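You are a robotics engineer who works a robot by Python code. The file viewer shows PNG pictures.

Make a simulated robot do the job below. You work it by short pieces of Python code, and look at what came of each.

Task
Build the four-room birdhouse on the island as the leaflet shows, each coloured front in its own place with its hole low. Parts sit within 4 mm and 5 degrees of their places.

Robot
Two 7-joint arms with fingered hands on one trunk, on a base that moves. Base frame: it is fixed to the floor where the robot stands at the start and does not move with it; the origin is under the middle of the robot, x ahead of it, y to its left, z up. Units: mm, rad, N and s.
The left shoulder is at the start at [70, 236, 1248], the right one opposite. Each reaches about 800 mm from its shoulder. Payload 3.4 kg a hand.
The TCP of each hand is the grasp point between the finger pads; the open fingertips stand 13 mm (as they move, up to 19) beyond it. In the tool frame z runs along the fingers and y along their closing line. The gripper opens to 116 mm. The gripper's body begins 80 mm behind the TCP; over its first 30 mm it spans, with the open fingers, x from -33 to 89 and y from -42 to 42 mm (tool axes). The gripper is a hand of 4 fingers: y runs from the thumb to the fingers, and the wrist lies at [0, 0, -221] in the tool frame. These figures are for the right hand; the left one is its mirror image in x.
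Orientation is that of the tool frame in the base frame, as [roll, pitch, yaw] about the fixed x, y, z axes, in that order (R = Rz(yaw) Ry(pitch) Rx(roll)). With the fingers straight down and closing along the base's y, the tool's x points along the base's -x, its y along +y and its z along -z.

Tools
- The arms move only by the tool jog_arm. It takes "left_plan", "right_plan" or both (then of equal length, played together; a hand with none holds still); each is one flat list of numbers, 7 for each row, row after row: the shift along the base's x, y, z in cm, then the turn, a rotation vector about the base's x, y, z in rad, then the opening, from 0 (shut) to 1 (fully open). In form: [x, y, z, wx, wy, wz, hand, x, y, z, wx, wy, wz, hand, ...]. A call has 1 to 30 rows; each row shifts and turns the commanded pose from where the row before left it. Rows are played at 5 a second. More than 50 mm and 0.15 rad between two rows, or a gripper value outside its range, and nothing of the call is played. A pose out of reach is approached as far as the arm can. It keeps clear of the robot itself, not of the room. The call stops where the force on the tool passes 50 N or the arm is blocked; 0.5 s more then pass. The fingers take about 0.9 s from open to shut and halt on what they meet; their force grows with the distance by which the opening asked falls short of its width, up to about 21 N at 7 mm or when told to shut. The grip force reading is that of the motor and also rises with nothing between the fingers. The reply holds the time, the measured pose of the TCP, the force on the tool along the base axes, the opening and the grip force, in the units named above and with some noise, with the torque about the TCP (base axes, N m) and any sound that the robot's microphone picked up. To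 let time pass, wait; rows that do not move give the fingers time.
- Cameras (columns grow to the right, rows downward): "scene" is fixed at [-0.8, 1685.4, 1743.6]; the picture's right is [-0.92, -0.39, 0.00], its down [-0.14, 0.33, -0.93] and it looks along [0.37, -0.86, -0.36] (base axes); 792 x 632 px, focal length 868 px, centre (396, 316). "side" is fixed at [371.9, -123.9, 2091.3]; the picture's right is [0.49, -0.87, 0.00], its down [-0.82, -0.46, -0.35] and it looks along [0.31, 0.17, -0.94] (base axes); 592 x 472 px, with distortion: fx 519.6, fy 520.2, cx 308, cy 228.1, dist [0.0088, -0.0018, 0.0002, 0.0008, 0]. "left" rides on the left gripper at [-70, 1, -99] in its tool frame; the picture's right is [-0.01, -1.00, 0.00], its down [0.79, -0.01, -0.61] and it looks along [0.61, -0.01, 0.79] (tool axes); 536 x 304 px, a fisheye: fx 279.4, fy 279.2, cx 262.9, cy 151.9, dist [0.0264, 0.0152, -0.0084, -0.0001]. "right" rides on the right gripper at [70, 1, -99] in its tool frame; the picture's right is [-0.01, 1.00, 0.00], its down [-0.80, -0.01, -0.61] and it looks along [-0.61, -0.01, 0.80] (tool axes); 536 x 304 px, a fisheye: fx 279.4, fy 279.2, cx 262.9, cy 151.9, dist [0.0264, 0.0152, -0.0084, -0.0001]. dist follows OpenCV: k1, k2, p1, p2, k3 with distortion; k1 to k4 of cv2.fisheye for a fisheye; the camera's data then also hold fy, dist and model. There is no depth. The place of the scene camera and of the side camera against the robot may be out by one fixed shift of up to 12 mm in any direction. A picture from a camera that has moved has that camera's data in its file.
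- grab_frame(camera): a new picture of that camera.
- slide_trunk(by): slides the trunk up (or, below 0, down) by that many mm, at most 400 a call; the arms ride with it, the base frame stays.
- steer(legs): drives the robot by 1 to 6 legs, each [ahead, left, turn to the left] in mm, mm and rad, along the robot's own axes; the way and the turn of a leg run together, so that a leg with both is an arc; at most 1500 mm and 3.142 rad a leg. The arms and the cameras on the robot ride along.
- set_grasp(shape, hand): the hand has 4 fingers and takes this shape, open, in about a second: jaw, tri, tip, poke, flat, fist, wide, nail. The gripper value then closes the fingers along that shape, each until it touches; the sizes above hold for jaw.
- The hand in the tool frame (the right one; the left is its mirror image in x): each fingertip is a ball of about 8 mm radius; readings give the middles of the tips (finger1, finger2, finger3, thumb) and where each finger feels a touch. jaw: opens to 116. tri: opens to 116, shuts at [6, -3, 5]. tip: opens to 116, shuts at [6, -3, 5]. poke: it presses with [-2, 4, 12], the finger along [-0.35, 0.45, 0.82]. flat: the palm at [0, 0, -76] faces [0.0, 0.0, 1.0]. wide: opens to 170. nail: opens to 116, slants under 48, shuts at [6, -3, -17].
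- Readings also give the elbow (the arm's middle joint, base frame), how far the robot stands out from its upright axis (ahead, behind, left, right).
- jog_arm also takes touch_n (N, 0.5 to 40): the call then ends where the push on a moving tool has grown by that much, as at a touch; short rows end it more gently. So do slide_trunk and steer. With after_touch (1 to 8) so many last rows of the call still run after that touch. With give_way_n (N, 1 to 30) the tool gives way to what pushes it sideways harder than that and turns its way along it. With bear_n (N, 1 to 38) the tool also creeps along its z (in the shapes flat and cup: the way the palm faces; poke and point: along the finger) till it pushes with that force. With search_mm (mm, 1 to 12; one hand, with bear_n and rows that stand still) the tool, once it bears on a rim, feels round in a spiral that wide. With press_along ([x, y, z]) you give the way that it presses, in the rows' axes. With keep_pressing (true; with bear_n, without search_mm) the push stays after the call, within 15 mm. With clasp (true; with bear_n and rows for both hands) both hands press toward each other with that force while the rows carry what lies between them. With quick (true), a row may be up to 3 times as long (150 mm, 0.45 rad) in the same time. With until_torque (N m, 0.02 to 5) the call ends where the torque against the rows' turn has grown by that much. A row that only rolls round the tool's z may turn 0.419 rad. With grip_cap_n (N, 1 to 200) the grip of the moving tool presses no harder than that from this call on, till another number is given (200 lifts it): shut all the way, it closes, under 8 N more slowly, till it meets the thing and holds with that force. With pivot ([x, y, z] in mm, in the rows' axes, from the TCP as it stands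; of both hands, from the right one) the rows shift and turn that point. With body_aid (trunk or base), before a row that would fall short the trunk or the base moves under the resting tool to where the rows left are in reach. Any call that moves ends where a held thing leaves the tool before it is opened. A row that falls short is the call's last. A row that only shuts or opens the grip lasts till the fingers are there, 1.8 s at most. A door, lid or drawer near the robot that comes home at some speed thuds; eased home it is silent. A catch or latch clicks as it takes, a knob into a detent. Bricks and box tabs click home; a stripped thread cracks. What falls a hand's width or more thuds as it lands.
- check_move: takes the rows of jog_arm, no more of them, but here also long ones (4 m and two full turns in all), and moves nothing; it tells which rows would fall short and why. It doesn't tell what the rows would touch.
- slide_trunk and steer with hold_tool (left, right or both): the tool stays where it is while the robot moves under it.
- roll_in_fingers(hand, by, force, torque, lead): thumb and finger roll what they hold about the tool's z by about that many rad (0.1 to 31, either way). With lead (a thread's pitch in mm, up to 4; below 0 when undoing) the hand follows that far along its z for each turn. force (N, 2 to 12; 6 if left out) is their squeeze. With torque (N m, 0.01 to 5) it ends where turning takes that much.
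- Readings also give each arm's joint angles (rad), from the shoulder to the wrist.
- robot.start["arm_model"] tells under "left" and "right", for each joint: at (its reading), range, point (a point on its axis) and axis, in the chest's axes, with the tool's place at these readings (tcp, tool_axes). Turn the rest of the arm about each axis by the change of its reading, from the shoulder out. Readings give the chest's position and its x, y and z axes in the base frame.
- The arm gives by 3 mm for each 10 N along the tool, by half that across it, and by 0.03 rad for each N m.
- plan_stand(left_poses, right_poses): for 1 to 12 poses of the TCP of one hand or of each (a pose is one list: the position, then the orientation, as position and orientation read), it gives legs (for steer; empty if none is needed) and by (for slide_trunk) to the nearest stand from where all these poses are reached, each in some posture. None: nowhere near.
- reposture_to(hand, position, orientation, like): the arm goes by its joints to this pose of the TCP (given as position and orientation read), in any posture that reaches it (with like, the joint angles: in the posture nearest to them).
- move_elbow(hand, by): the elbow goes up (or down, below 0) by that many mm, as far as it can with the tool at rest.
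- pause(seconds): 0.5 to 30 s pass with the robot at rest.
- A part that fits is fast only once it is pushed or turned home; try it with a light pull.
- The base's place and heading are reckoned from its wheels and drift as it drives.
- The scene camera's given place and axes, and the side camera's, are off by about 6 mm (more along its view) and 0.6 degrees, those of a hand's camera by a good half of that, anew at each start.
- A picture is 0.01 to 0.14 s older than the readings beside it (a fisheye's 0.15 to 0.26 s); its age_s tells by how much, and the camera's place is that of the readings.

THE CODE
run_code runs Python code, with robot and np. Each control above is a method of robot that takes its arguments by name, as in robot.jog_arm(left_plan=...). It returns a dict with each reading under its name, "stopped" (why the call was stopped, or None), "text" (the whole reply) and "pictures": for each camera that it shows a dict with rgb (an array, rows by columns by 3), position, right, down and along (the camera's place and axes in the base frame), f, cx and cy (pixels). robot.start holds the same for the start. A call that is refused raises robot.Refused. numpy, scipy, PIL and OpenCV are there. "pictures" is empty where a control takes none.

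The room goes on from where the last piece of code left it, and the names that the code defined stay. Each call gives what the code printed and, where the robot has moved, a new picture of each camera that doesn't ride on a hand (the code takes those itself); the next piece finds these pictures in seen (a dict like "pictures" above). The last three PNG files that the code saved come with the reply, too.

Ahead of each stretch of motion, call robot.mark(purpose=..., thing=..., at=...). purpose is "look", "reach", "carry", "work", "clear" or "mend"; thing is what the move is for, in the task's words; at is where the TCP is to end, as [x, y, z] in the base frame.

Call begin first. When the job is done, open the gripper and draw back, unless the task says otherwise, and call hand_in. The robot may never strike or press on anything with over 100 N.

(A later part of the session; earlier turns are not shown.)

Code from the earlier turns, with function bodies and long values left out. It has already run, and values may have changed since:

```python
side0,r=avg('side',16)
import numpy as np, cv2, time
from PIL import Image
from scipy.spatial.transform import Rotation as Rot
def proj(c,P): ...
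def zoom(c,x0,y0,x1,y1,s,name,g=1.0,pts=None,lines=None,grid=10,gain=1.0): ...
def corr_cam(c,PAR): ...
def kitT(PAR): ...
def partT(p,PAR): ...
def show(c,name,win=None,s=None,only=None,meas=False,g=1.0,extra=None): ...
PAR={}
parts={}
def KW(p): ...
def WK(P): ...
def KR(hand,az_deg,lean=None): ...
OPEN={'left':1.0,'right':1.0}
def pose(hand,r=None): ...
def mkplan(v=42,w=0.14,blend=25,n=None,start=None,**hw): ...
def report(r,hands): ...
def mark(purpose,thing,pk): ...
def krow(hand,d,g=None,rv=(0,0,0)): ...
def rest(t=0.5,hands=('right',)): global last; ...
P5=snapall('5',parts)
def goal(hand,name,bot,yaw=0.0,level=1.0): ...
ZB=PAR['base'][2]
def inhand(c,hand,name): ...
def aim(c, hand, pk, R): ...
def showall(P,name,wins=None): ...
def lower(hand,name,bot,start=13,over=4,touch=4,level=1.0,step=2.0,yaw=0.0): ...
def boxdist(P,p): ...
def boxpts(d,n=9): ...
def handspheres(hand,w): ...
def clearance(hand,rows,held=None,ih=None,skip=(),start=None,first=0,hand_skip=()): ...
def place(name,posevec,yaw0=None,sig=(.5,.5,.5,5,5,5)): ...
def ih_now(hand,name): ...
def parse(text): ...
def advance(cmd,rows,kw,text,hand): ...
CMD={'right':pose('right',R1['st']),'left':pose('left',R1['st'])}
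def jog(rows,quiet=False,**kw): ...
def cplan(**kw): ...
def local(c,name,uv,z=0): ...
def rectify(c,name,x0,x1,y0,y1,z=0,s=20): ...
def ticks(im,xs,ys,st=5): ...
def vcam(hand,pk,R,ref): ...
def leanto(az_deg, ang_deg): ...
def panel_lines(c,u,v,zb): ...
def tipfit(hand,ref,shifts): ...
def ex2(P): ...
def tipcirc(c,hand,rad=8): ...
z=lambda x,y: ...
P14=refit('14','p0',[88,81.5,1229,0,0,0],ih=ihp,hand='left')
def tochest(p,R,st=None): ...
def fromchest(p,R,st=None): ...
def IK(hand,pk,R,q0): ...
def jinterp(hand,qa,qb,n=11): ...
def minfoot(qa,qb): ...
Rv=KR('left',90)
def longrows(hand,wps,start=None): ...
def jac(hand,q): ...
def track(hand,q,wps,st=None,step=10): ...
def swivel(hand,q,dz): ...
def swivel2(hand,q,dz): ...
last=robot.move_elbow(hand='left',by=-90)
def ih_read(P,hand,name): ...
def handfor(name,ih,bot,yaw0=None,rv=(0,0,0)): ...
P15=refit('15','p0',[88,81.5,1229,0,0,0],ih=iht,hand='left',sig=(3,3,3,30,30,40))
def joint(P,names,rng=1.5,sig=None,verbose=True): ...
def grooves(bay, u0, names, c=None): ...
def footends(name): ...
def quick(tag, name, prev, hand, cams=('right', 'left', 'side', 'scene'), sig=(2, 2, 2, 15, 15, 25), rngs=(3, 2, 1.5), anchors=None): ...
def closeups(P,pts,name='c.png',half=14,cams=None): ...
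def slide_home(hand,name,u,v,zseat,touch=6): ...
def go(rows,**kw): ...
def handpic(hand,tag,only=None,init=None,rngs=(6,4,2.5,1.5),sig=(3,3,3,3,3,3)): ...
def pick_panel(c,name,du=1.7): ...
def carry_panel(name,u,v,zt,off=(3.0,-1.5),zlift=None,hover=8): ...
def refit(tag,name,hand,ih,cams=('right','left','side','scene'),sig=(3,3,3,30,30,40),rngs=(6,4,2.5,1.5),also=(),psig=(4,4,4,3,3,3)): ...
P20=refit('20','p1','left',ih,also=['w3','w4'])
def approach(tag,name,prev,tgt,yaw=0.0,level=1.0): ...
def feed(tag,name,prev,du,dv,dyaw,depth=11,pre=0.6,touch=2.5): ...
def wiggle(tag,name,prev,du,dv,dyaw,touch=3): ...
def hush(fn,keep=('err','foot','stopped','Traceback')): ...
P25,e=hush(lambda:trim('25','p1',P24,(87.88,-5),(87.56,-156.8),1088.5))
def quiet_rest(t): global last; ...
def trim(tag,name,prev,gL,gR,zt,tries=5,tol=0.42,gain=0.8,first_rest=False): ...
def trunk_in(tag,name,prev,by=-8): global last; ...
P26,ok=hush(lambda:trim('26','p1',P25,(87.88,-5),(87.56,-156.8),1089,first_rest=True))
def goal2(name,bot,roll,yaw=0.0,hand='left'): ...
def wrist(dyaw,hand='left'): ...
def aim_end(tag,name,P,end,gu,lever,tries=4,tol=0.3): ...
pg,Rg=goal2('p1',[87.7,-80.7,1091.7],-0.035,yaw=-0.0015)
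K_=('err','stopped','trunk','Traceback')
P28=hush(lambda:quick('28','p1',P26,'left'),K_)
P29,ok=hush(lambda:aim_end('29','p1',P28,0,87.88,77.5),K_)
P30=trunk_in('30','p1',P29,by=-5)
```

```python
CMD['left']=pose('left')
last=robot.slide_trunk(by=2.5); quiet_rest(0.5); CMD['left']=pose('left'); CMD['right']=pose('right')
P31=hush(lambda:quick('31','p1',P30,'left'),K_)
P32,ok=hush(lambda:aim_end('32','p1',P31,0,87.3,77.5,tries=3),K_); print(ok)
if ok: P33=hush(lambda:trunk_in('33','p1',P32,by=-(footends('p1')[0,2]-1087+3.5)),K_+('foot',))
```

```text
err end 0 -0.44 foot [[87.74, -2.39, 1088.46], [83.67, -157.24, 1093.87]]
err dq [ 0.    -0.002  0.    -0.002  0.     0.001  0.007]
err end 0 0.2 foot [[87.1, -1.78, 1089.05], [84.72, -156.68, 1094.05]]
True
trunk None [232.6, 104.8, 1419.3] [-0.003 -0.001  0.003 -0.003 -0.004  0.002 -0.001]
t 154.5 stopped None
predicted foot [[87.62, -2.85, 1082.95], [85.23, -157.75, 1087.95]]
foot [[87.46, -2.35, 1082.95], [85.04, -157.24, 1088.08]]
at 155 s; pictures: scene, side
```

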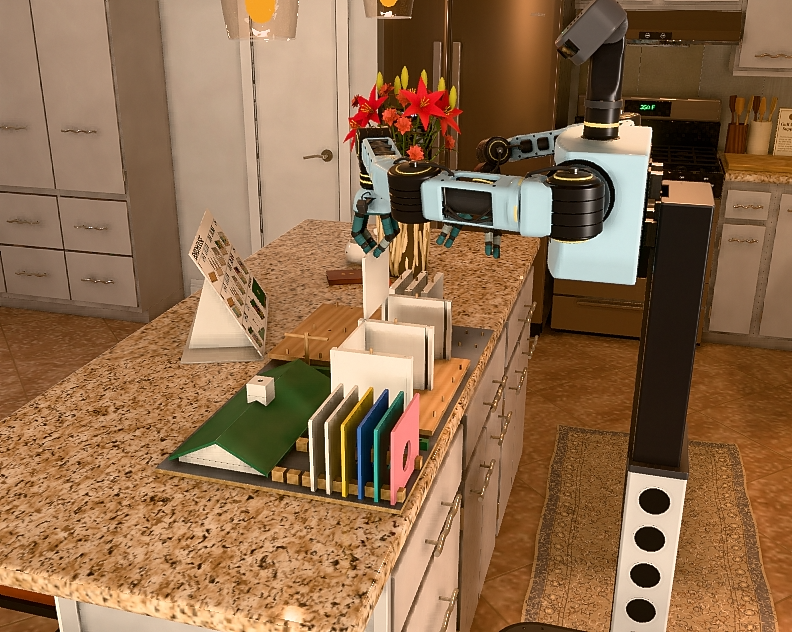

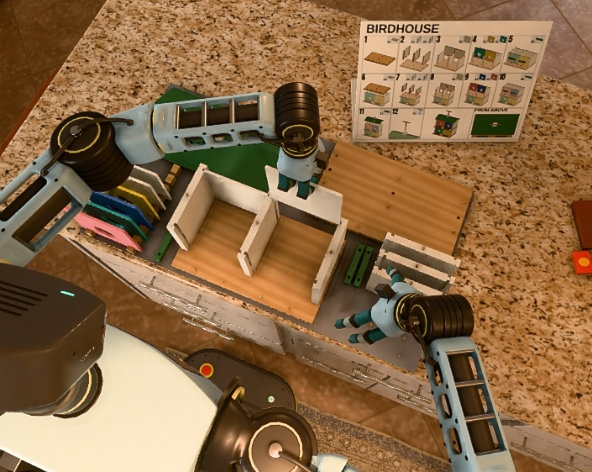

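```python
rows=np.array([krow('left',[0,-1.2,-0.8],rv=(0,0,0.004))]+[krow('left',[0,0,-0.3],rv=(0,0,0.0035))]*5+[krow('left',[0,0,-1.5])]*5)
r=jog({'left':rows},touch_n=3,quiet=True); print(r['stopped']); rest(hands=('left',))
P34=hush(lambda:quick('34','p1',P33,'left'),('foot','p1 '))
```

```text
stopped in row 9 (left hand): the force on the tool changed by as much as was asked; the commanded pose now lies on the row's line, as far along as the tool got
t 157.8 stopped None
left kit [  85.99  -76.25 1218.8 ] az 89.50 z-axis [-0.0029, -0.039, -0.9992] F [ 0.4 -0.   0.1] T [-0.11 -0.02 -0.06] w 3.0 gf 20.6 q [1.527, -0.115, -1.414, 1.009, -1.677, 1.648, 1.108]
  | left_fingertips: [[-19.3, 8.7, 3.7], [19.1, 8.6, 4.2], [18.8, -7.1, 4.7], [-19.0, -8.4, 3.3]]
  | left_touch: [[-18.7, 3.3, 5.1], [18.7, 3.5, 4.2], [19.4, -3.1, 3.9], [-19.0, -2.7, 3.8]]
predicted foot [[84.99, -2.54, 1080.15], [84.9, -157.45, 1085.28]]
p1 [  86.43  -75.79 1220.6    -6.48  -43.3    -1.03] sd [0.16 0.32 0.28 1.27 3.55 1.87] bottom centre [  86.57  -81.72 1083.73] [('right', 104), ('left', 26), ('side', 55), ('scene', 66)]
foot [[87.08, -4.3, 1080.37], [86.07, -159.15, 1087.08]]
at 158 s; pictures: scene, side
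```

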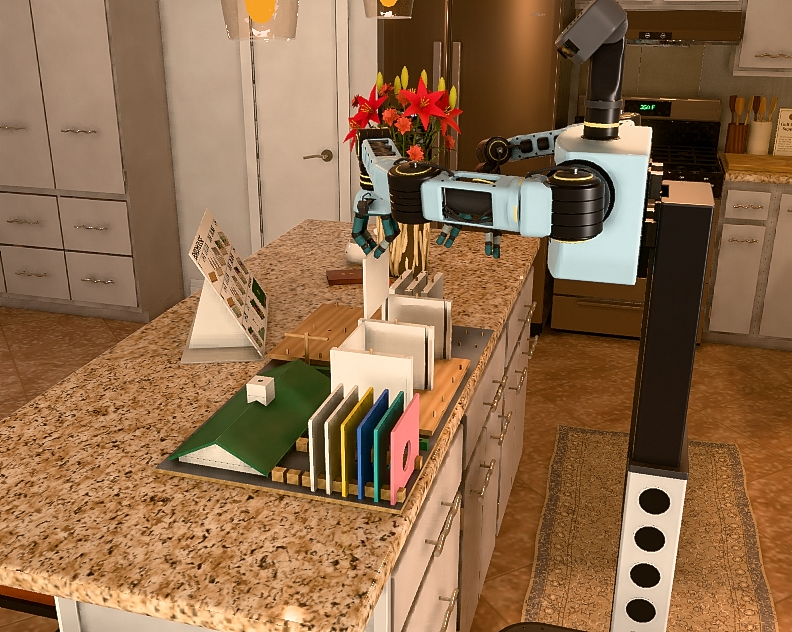

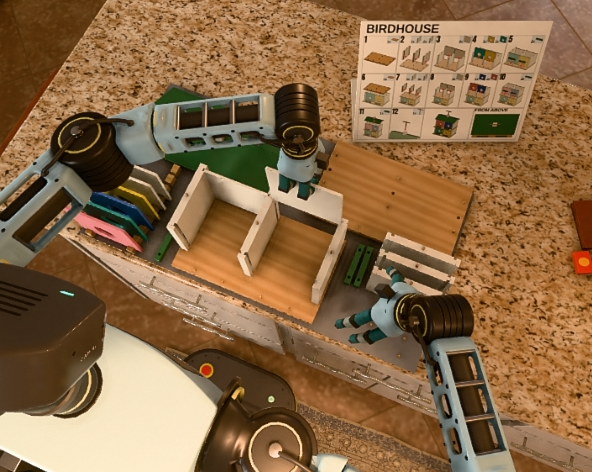

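```python
z=CMD['left'][1][:,2]
rows=np.array([np.r_[0,0,0,-z*0.004,0]]*5)
r=jog({'left':rows},quiet=True); rest(hands=('left',))
P35=hush(lambda:quick('35','p1',P34,'left'),('foot','p1 '))
```

```text
t 159.8 stopped None
left kit [  87.26  -76.6  1219.6 ] az 90.76 z-axis [-0.002, -0.041, -0.9992] F [ 0.7 -0.1 -0.9] T [-0.05 -0.05 -0.11] w 3.0 gf 21.7 q [1.527, -0.117, -1.412, 1.005, -1.677, 1.646, 1.129]
  | left_fingertips: [[-19.3, 8.7, 3.7], [19.1, 8.6, 4.2], [18.8, -7.1, 4.7], [-19.0, -8.4, 3.3]]
  | left_touch: [[-19.0, 3.2, 4.5], [19.4, 2.8, 4.0], [18.4, -2.7, 4.5], [-18.3, -3.9, 4.1]]
predicted foot [[86.72, -4.92, 1081.03], [89.12, -159.74, 1088.05]]
p1 [  87.02  -76.29 1221.18   10.37  -43.14   -4.61] sd [0.18 0.32 0.26 1.11 3.44 1.83] bottom centre [  87.65  -82.2  1084.31] [('right', 101), ('left', 29), ('side', 55), ('scene', 69)]
foot [[86.85, -4.78, 1080.96], [88.45, -159.62, 1087.65]]
at 160 s; pictures: scene, side
```

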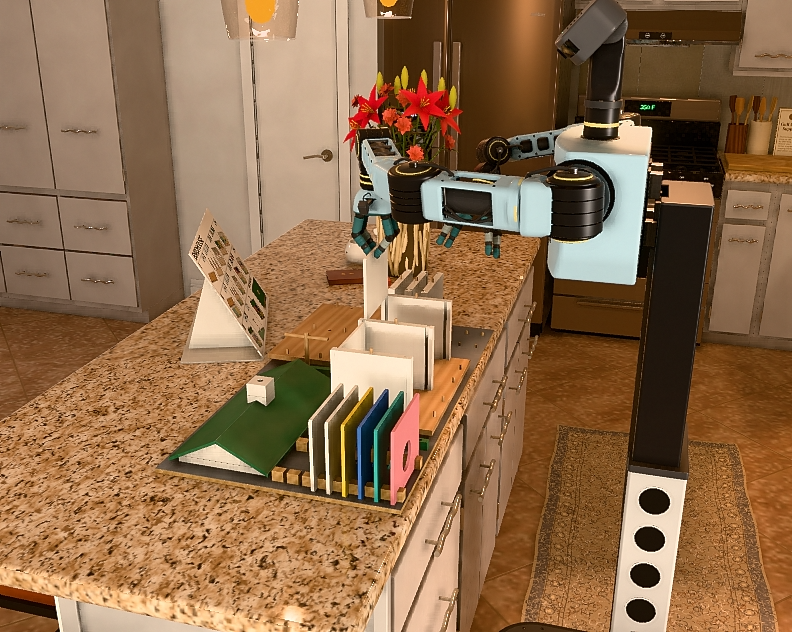

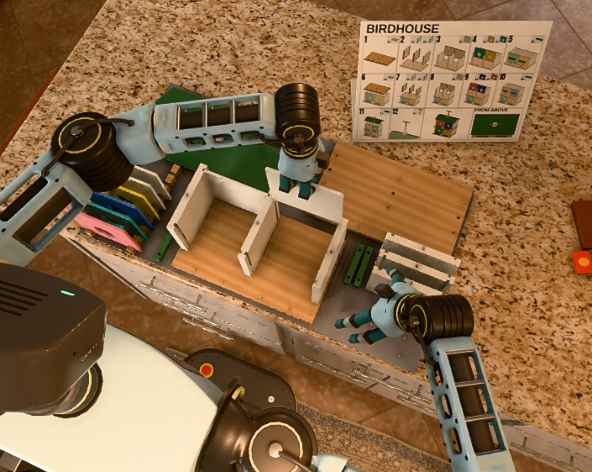

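```python
rows=np.array([np.r_[0,0,-0.11,-z*-0.003,0]]*2+[np.r_[0,0,-0.02,-z*-0.004,0]]*5)
r=jog({'left':rows},quiet=True); rest(hands=('left',))
P36=hush(lambda:quick('36','p1',P35,'left'),('foot','p1 '))
```

```text
t 162.0 stopped None
left kit [  86.32  -75.18 1215.  ] az 89.33 z-axis [-0.001, -0.038, -0.9993] F [ 0.3  0.1 -0.4] T [ 0.   -0.06  0.02] w 3.0 gf 21.2 q [1.522, -0.117, -1.419, 1.005, -1.679, 1.641, 1.107]
  | left_fingertips: [[-19.3, 8.7, 3.7], [19.1, 8.6, 4.2], [19.4, -8.2, 4.6], [-19.0, -8.4, 3.3]]
  | left_touch: [[-19.2, 1.6, 3.9], [18.9, 1.9, 4.0], [19.1, -2.8, 3.5], [-19.5, -2.9, 3.7]]
predicted foot [[88.02, -2.95, 1076.58], [85.74, -157.81, 1082.8]]
p1 [  86.54  -75.89 1216.65   -1.14  -38.94  -11.37] sd [0.15 0.32 0.28 0.85 3.55 1.89] bottom centre [  88.09  -81.22 1079.77] [('right', 102), ('left', 53), ('side', 54), ('scene', 62)]
foot [[88.2, -3.78, 1076.75], [87.99, -158.67, 1082.78]]
at 162 s; pictures: scene, side
```

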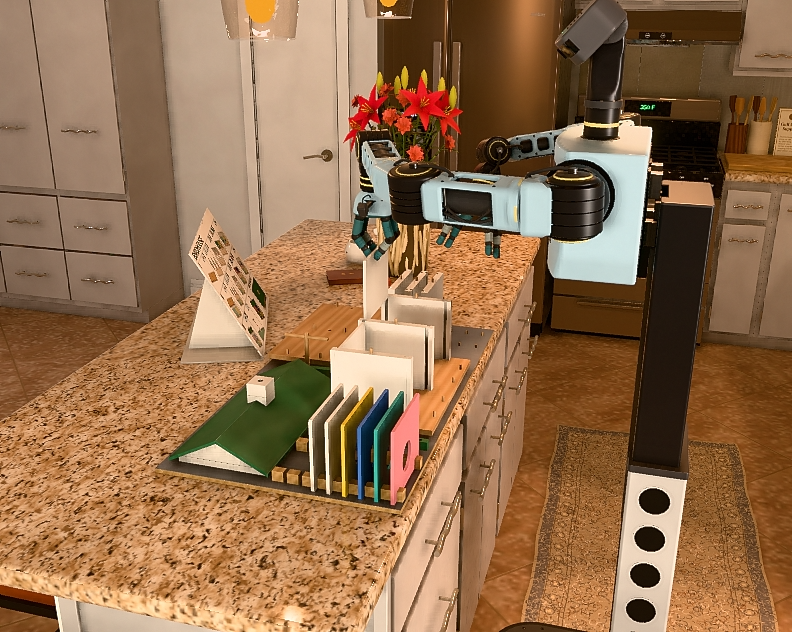

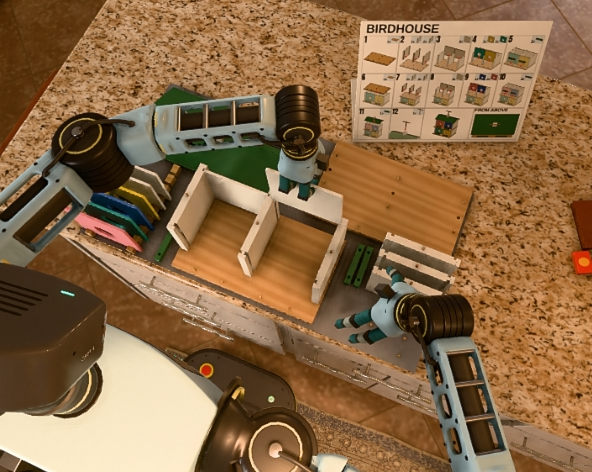

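```python
def slide_home(hand,name,u,v,zseat,touch=6,yaw=0.0):
    foot=footends(name).mean(0); z0=WK(pose(hand)[0])[2]
    pg,Rg=goal(hand,name,[u,v,foot[2]-12],yaw=yaw); p,R=pose(hand)
    r1=np.array([np.r_[(pg-p)/30,Rot.from_matrix(Rg@R.T).as_rotvec()/3,OPEN[hand]]]*3)
    dz=foot[2]-12-zseat; n=int(np.ceil((dz-4)/12)); rows=np.vstack([r1,[krow(hand,[0,0,-(dz-4)/n])]*n,[krow(hand,[0,0,-2])]*4])
    r=jog({hand:rows},touch_n=touch); h=WK(pose(hand)[0])[2]-(WK(pg)[2]-dz); print('foot above seat',round(h,2)); return h
h=slide_home('left','p1',87.7,-81.2,ZB)
```

```text
t 168.9 stopped stopped in row 17 (left hand): the force on the tool changed by as much as was asked; the commanded pose now lies on the row's line, as far along as the tool got
left kit [  88.23  -82.96 1083.7 ] az 89.50 z-axis [-0.0036, -0.004, -1.0] F [0.5 0.2 0.3] T [-0.01 -0.04 -0.03] w 3.0 gf 21.3 q [1.316, -0.225, -1.576, 0.792, -1.78, 1.433, 1.025]
  | left_fingertips: [[-19.3, 8.7, 3.7], [19.1, 8.6, 4.2], [19.4, -8.2, 4.6], [-19.0, -8.4, 3.3]]
  | left_touch: [[-18.4, 2.9, 4.3], [19.1, 2.7, 4.3], [18.4, -3.1, 4.4], [-18.9, -3.6, 3.8]]
  | left joints allow a turn about the tool's z of: [4.014, -1.92]
  | stopped in row 17 (left hand): the force on the tool changed by as much as was asked; the commanded pose now lies on the row's line, as far along as the tool got
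foot above seat 1.49
at 169 s; pictures: scene, side
```

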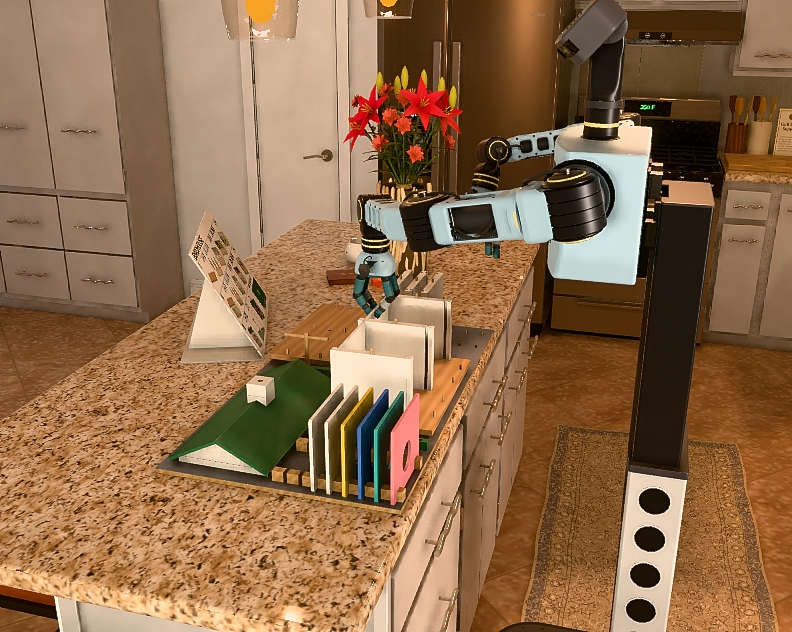

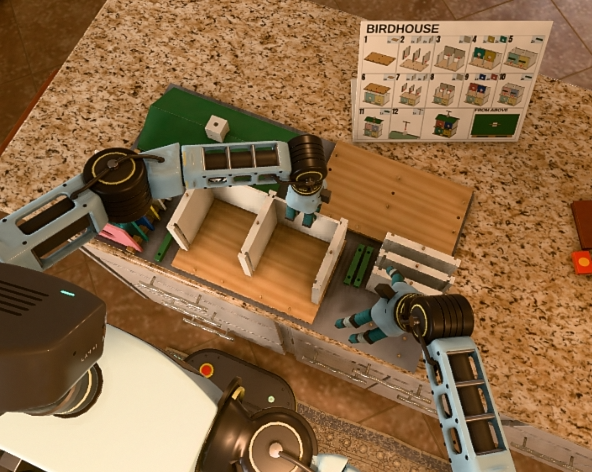

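```python
def holering(c,name,zc,rad,side):
    R,t=partT(c['parts'][name],PAR); a=np.linspace(0,2*np.pi,40)
    return proj(corr_cam(c,PAR),np.stack([rad*np.cos(a),a*0+3*side,-137+zc+rad*np.sin(a)],1)@R.T+t)
ims=[]
for c,win in [(side0,(55,165,165,260)),(P5['right'],(400,0,510,95))]:
    Ls=[holering(c,n,55,25,1) for n in('p4','p5','p6','p7')]
    ims.append(np.vstack([zoom(c,*win,6,None,lines=Ls,g=0.6),zoom(c,*win,6,None,g=0.6)]))
Image.fromarray(np.hstack(ims)).save('a.png')
c=P20['left']; a=zoom(c,425,20,536,260,5,None,grid=0); Image.fromarray(np.rot90(a,1)).save('b.png')
c=P15['left']; a=zoom(c,410,110,536,304,6,None,grid=0); b=zoom(P14['right'],0,65,125,250,6,None,grid=0); Image.fromarray(np.hstack([np.rot90(a,1)[:750,:1160],np.rot90(b,2)[:750,:400]])).save('c.png')
```

```text
at 169 s; pictures: a.png, b.png, c.png
```

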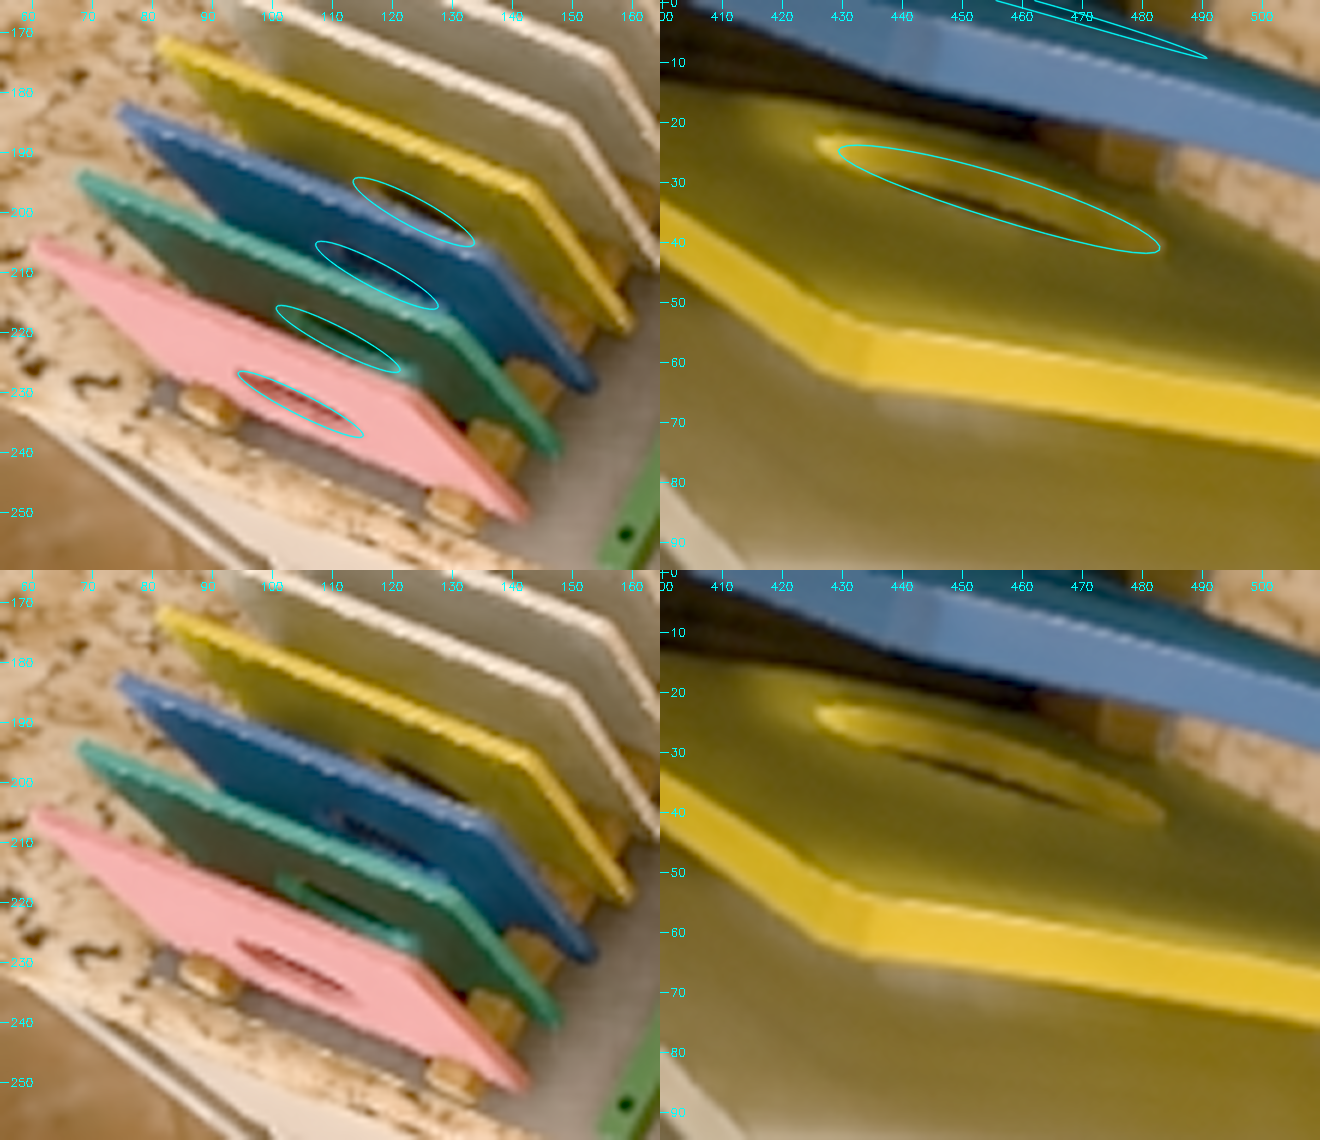

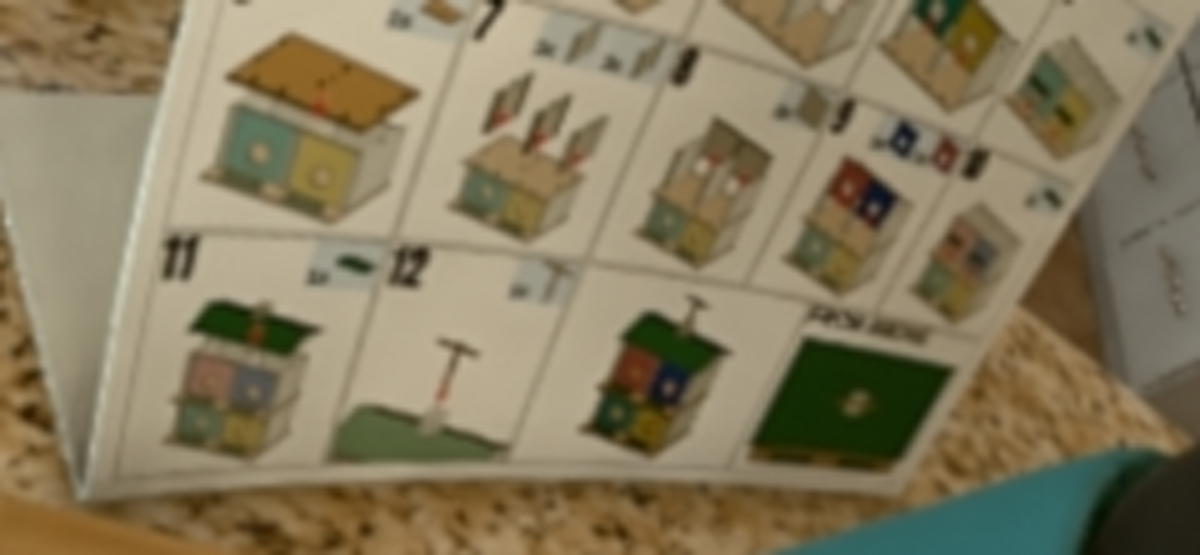

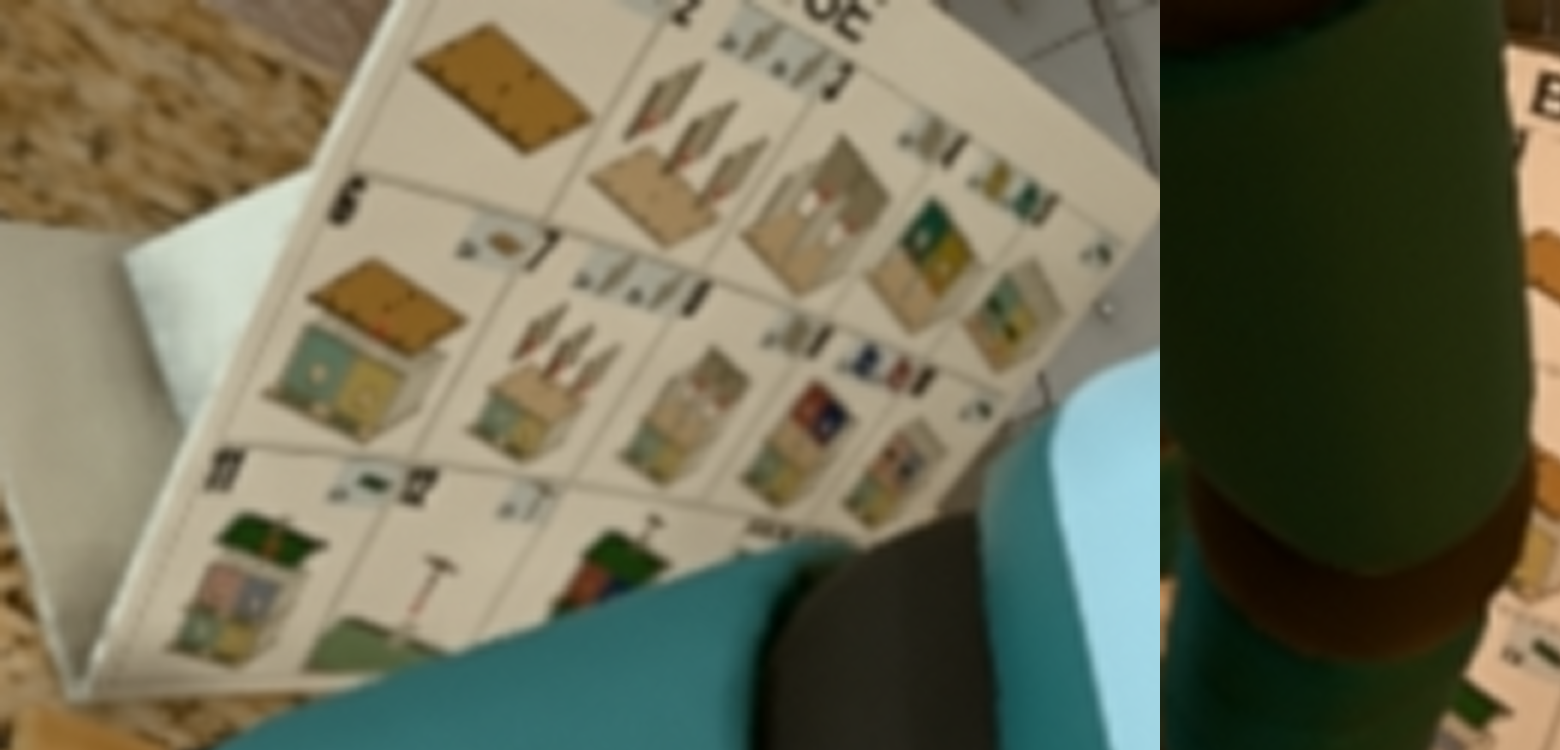

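```python
place('p1',[87.8,-81.3,ZB+137,0,0,0])
def to_panel(name,thing,zclear,off=(3.3,-1.0)):
    p0=WK(CMD['left'][0]); a=PAR[parts[name]['pose']]; tp=[a[0]+off[0],a[1]+off[1],1081]
    wps=[([p0[0],p0[1],zclear],KR('left',90)),([(p0[0]+tp[0])/2,max(p0[1],235),zclear],KR('left',90)),([tp[0],tp[1],1120],KR('left',90)),(tp,KR('left',90))]
    rows=cplan(blend=[18,40,18],left=[(KW(wps[0][0]),None),(KW(wps[1][0]),wps[1][1],8.5/116),(KW(wps[2][0]),None),(KW(tp),None)])
    print(len(rows['left']),clearance('left',rows['left'],first=2),track('left',last['left_joint angles'],wps+[([tp[0],tp[1],1245],Rv),([-48,-81,1245],Rv)]))
    mark('reach',thing,[tp[0],tp[1],1063]); return rows
mark('clear','second back panel',[88,-81.5,1125])
r=jog({'left':np.array([krow('left',[0,0,0],16/116)])},quiet=True)
rows=to_panel('p4','yellow front',1132)
r=go(rows); rest(hands=('left',))
c=handpic('left','37',init=PAR['pic_le19']); show(c,'a.png',extra=tipcirc(c,'left'))
```

```text
14 [('hand-p4', 4.7, 13), ('hand-p3', 7.0, 13), ('hand-p5', 12.4, 13)] (array([ 1.608, -0.001, -1.46 ,  1.592, -1.533,  1.679,  1.6  ]), np.float64(0.0))
t 173.9 stopped None
left kit [  -7.81  334.53 1078.5 ] az 90.02 z-axis [0.0016, 0.002, -1.0] F [-0.3  0.  -0.1] T [0.02 0.01 0.02] w 8.0 gf 0.1 q [1.204, 1.293, -1.543, 1.998, -1.803, 1.319, 0.733]
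  | left_fingertips: [[-18.9, 12.2, 5.3], [19.6, 12.4, 4.3], [19.7, -12.1, 3.9], [-19.2, -12.9, 4.6]]
  | left joints allow a turn about the tool's z of: [3.665, -2.269]
t 174.4 stopped None
left kit [  -7.63  334.31 1078.4 ] az 90.02 z-axis [0.0016, 0.0, -1.0] F [-0.1 -0.  -0.5] T [0.   0.02 0.03] w 8.0 gf 0.0 q [1.204, 1.293, -1.543, 1.998, -1.803, 1.319, 0.733]
  | left_fingertips: [[-18.9, 12.2, 5.3], [19.6, 12.4, 4.3], [19.7, -12.1, 3.9], [-19.2, -12.9, 4.6]]
res [('le37', 263, 0.37)]
le37 [-0.66 -1.32 -0.23 -1.43 -1.35 -1.17] [1.14 0.65 0.57 0.1  0.33 0.2 ]
true [  -9.24  336.01 1078.56] az 89.98 [ 0.    -0.001 -1.   ] offset [-1.6   1.7   0.16]
at 174 s; pictures: scene, side, a.png
```

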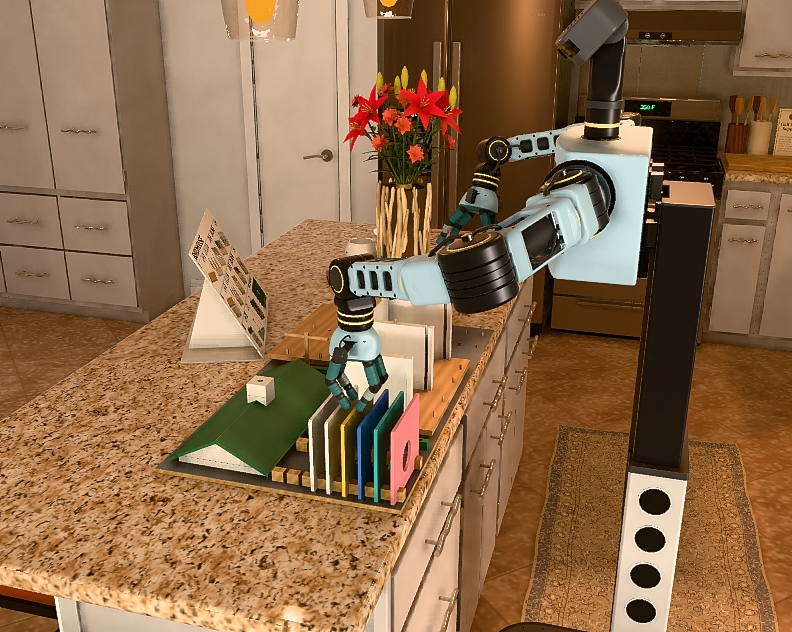

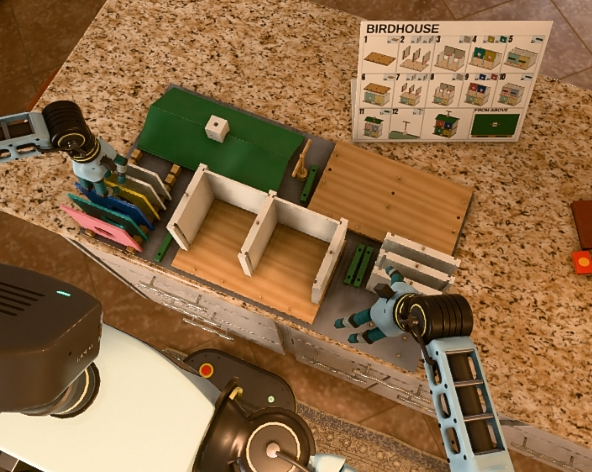

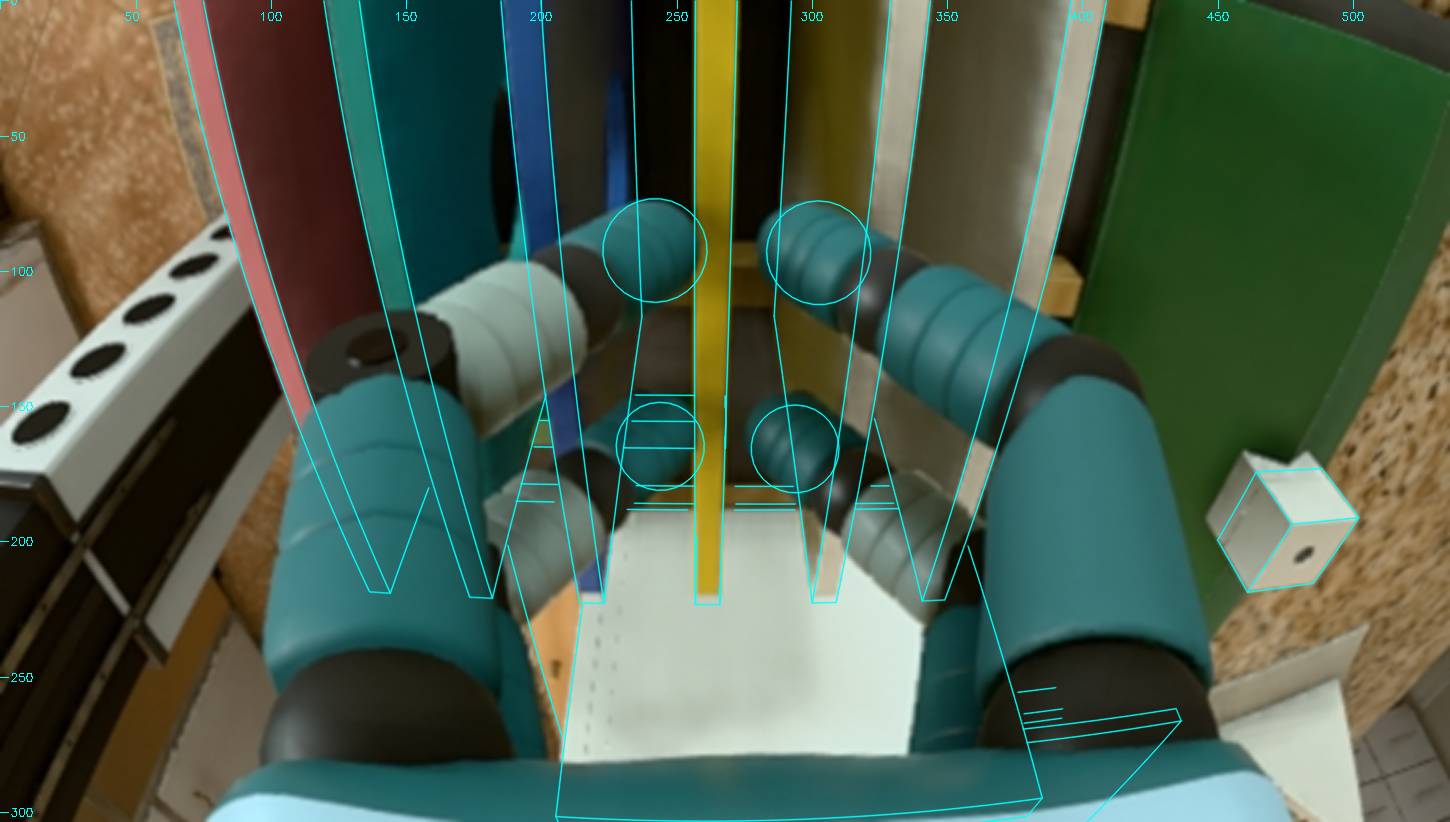

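```python
import inspect
for h in ('left','right'):
    p,R=pose(h); print(h,WK(p).round(1),(kitT(PAR)[0].T@R).round(3).tolist(),OPEN[h],last[h+'_joint angles'])
print(last['chest position'])
print({k:(v['pose'],v.get('yaw0')) for k,v in parts.items()})
for k,v in parts.items(): print(k,PAR[v['pose']].round(1),PAR[v['dim']].round(1))
s=robot.grab_frame(camera='side')['pictures']['side']; Image.fromarray(s['rgb']).resize((1184,944),Image.LANCZOS).save('a.png')
s=robot.grab_frame(camera='scene')['pictures']['scene']; Image.fromarray(s['rgb']).save('b.png')
show(c,'c.png')
```

```text
left [  -7.6  334.3 1078.4] [[0.0, -1.0, 0.002], [-1.0, -0.0, 0.0], [0.0, -0.002, -1.0]] 0.07327586206896551 [1.204, 1.293, -1.543, 1.998, -1.803, 1.319, 0.733]
right [ -71.3 -275.1 1184.9] [[-0.344, -0.927, 0.151], [-0.848, 0.376, 0.375], [-0.404, 0.001, -0.915]] 1.0 [1.478, 1.803, -1.606, 2.349, -1.375, 1.14, 0.859]
[231.7, 108.1, 1419.1]
{'base': ('base', None), 'floor': ('floor', None), 'w0': ('w0', 1.5707963267948966), 'w1': ('w1', 1.5707963267948966), 'w2': ('w2', 1.5707963267948966), 'w3': ('w3_f55', 3.141592653589793), 'w4': ('w4_f50', 0), 'w5': ('w5f', 0), 'p0': ('p0_f74', 1.5707963267948966), 'p1': ('p1_f157', 1.5707963267948966), 'p2': ('p2', 1.5707963267948966), 'p3': ('p3', 1.5707963267948966), 'p4': ('p4', 1.5707963267948966), 'p5': ('p5', 1.5707963267948966), 'p6': ('p6', 1.5707963267948966), 'p7': ('p7', 1.5707963267948966), 'c1': ('c1', None), 'c2': ('c2', None), 'c3': ('c3', None), 'c4': ('c4', None), 'chim': ('chim', None), 'roofb': ('roofb', None), 'roofc': ('roofc', None)}
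base [  0.    0.  946.8   0.    0.    0. ] [210.  350.   11.1]
floor [ 237.8 -234.7  952.8    1.7    0.     0. ] [210.  350.   11.1]
w0 [ 106.9 -334.9 1067.4    0.4    0.     0. ] [160.   16.1 140. ]
w1 [  67.1 -334.7 1067.4    1.3    0.     0. ] [160.   16.1 140. ]
w2 [  27.2 -334.8 1067.4    0.3    0.     0. ] [160.   16.1 140. ]
w3 [  19.6 -162.8 1087.2    6.3    0.    -0.8] [160.   16.1 140. ]
w4 [  19.9    0.7 1087.1   -0.7   -2.     2.5] [160.   16.1 140. ]
w5 [  19.7  163.2 1086.9    1.8    1.6    1.4] [160.   16.1 140. ]
p0 [  87.8   81.6 1083.8    0.     0.     0. ] [155.   6. 137.]
p1 [  87.8  -81.3 1083.8    0.     0.     0. ] [155.   6. 137.]
p2 [  44.4  334.5 1064.4   -1.7   -1.4    1.2] [155.   6. 137.]
p3 [  16.   334.8 1064.4    1.1   -0.3    0.4] [155.   6. 137.]
p4 [ -12.5  334.5 1064.4   -1.1   -0.5   -1.1] [155.   6. 137.]
p5 [ -41.   334.5 1064.4   -1.3   -2.1   -1.4] [155.   6. 137.]
p6 [ -69.4  334.8 1064.4   -0.4   -1.    -0.4] [155.   6. 137.]
p7 [ -97.5  334.2 1064.4    0.2    1.2    3.9] [155.   6. 137.]
c1 [-55.  211.8 944.8   0.3   0.    0. ] [100.   14.   17.4]
c2 [209.7 -37.7 944.8  44.4   0.    0. ] [100.   14.   17.4]
c3 [  61.  -212.1  944.8    6.     0.     0. ] [100.   14.   17.4]
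c4 [  63.  -233.8  944.8   15.4    0.     0. ] [100.   14.   17.4]
chim [ 230.2  211.1 1021.6   13.     0.     0. ] [39.7 40.2 30. ]
roofb [230. 210. 943.   0.   0.   0.] [190. 370.  12.]
roofc [230. 210. 985.   0.   0.   0.] [ 60. 370.  40.]
at 174 s; pictures: a.png, b.png, c.png
```

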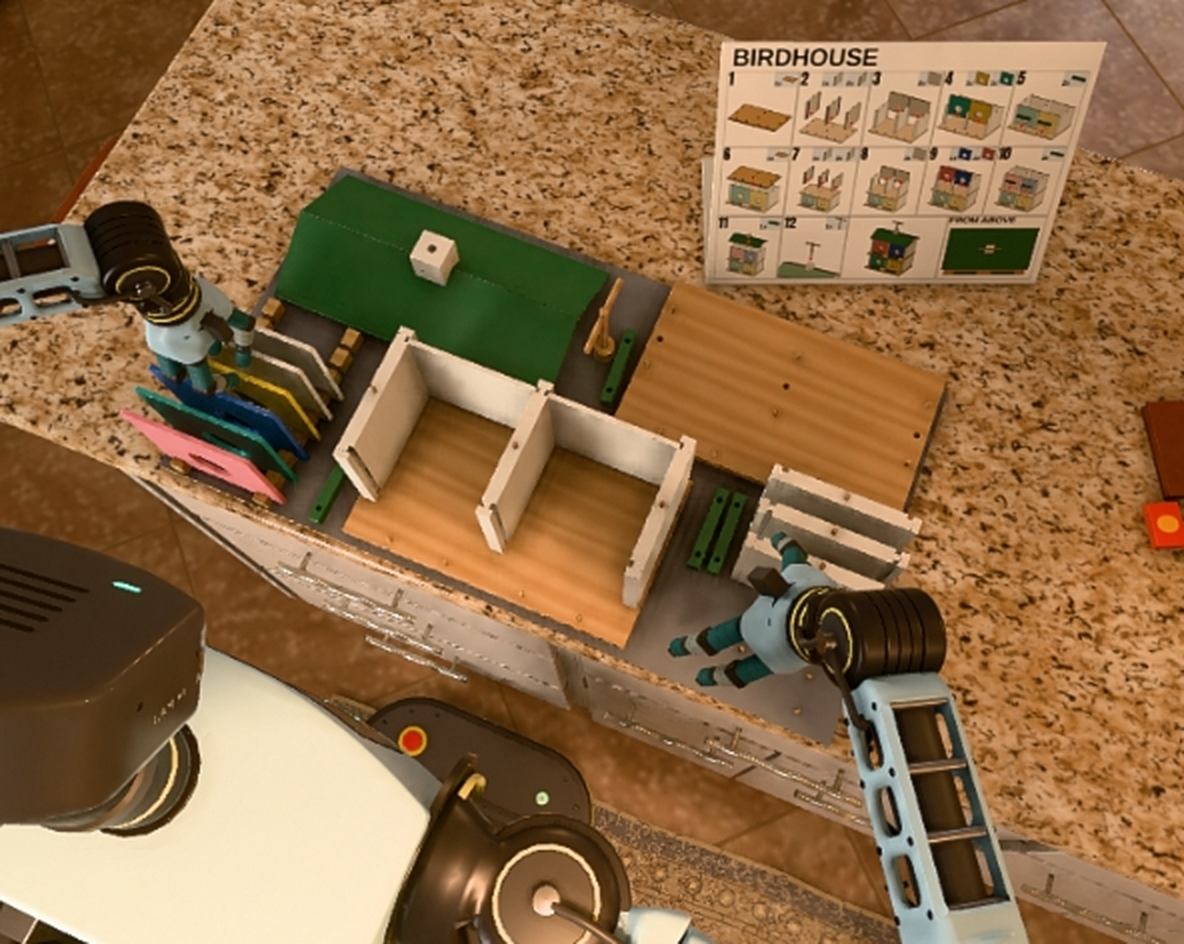

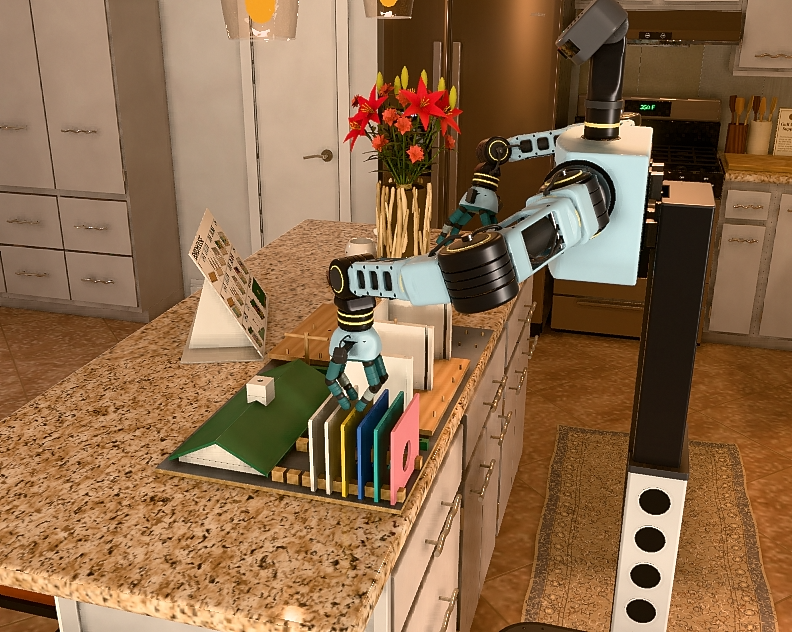

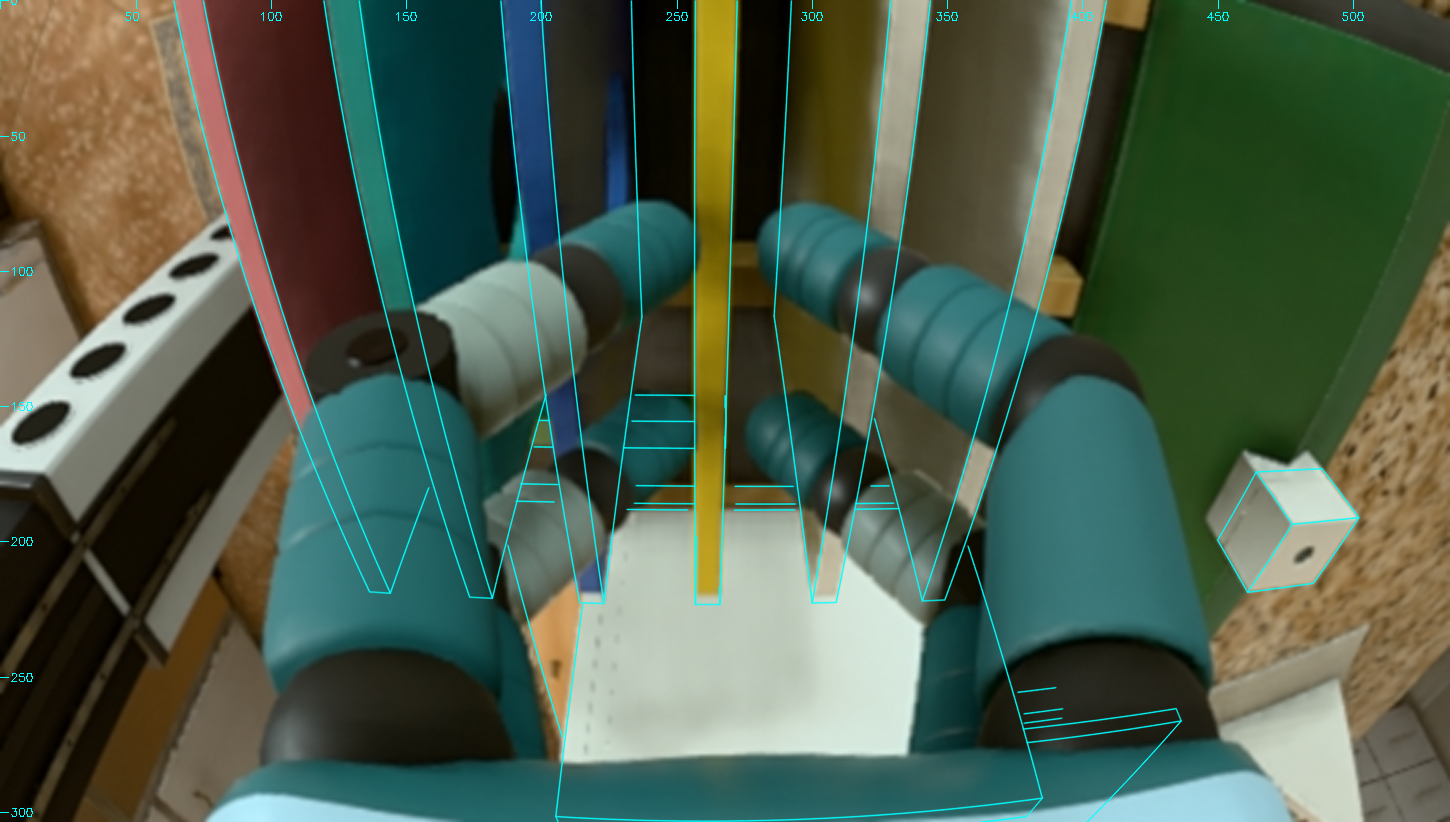

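```python
r=pick_panel(c,'p4')
rest(hands=('left',))
c2_=handpic('left','38',only=[n for n in parts if n!='p4'],init=PAR['pic_'+c['id']].copy())
show(c2_,'a.png')
print(last['text'])
```

```text
t 175.7 stopped None
left kit [  -9.62  331.92 1063.9 ] az 90.02 z-axis [0.0016, 0.0, -1.0] F [0.7 0.  0.8] T [ 0.01 -0.02  0.  ] w 8.0 gf 0.1 q [1.176, 1.278, -1.559, 1.984, -1.831, 1.285, 0.744]
  | left_fingertips: [[-18.9, 12.2, 5.3], [19.6, 12.4, 4.3], [19.7, -12.1, 3.9], [-19.2, -12.9, 4.6]]
  | left joints allow a turn about the tool's z of: [3.665, -2.269]
t 176.8 stopped None
left kit [  -9.6   332.12 1063.5 ] az 90.02 z-axis [-0.0006, -0.0, -1.0] F [ 0.1 -0.2  0.5] T [-0.02  0.01  0.  ] w 2.3 gf 20.8 q [1.175, 1.278, -1.559, 1.984, -1.831, 1.285, 0.744]
  | left_fingertips: [[-19.2, 8.8, 3.9], [18.6, 9.5, 4.0], [18.4, -7.2, 3.8], [-18.6, -7.8, 3.9]]
  | left_touch: [[-18.7, 4.0, 3.2], [19.0, 4.2, 3.8], [19.1, -1.8, 4.0], [-19.2, -2.0, 3.4]]
  | left joints allow a turn about the tool's z of: [3.665, -2.269]
t 177.4 stopped None
left kit [  -9.6   332.12 1063.6 ] az 90.02 z-axis [0.0016, 0.0, -1.0] F [ 0.3  0.2 -0.2] T [ 0.02 -0.02 -0.02] w 2.3 gf 21.0 q [1.175, 1.278, -1.559, 1.984, -1.831, 1.285, 0.744]
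  | left_fingertips: [[-19.2, 8.8, 3.9], [18.6, 9.5, 4.0], [18.4, -7.2, 3.8], [-18.6, -7.8, 3.9]]
  | left_touch: [[-19.1, 3.9, 4.1], [18.7, 3.8, 4.4], [18.5, -2.4, 3.8], [-18.9, -1.7, 4.3]]
res [('le38', 200, 0.31)]
le38 [ 2.46 -1.65 -3.58 -3.3  -0.8   0.41] [1.06 0.72 0.68 0.08 0.37 0.23]
true [ -13.13  332.73 1062.61] az 90.12 [-0.002  0.002 -1.   ] offset [-3.53  0.61 -0.99]
clock: 177.4
left_position: [593.8, 466.2, 1063.6]
left_orientation: [-3.14, 0.0, -1.454]
left_force: [-0.9, -0.1, -0.3]
left_mean force: [0.24, 0.24, -0.23]
left_wrist_torque: [0.02, -0.02, -0.02]
left_gripper_width: 2.3
left_grip_force: 21.0
left_shape: jaw
left_fingertips: [[-19.2, 8.8, 3.9], [18.6, 9.5, 4.0], [18.4, -7.2, 3.8], [-18.6, -7.8, 3.9]]
left_touch: [[-19.1, 3.9, 4.1], [18.7, 3.8, 4.4], [18.5, -2.4, 3.8], [-18.9, -1.7, 4.3]]
left_joint angles: [1.175, 1.278, -1.559, 1.984, -1.831, 1.285, 0.744]
left_elbow: [337.8, 612.7, 1376.1]
right_position: [603.1, -144.1, 1184.9]
right_orientation: [-3.141, 0.416, -1.839]
right_force: [0.3, 0.8, 0.3]
right_mean force: [-0.12, 0.06, 0.22]
right_wrist_torque: [0.0, -0.01, 0.03]
right_gripper_width: 116.1
right_grip_force: 0.0
right_shape: jaw
right_fingertips: [[18.8, 66.5, 4.9], [-18.7, 67.2, 4.5], [-18.9, -66.4, 5.3], [18.2, -65.8, 4.8]]
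right_joint angles: [1.478, 1.803, -1.606, 2.349, -1.375, 1.14, 0.859]
right_elbow: [322.4, -394.6, 1420.0]
trunk travel left (down, up): [-925.0, 15.0]
robot x, y, heading: [227.3, 107.2, 0.112]
stands out: [452.0, 263.0, 554.0, 572.0]
chest position: [231.7, 108.2, 1419.1]
chest axes: [[0.9935, 0.1137, -0.0017], [-0.1137, 0.9935, 0.0001], [0.0016, 0.0001, 1.0]]
at 177 s; pictures: scene, side, a.png
```

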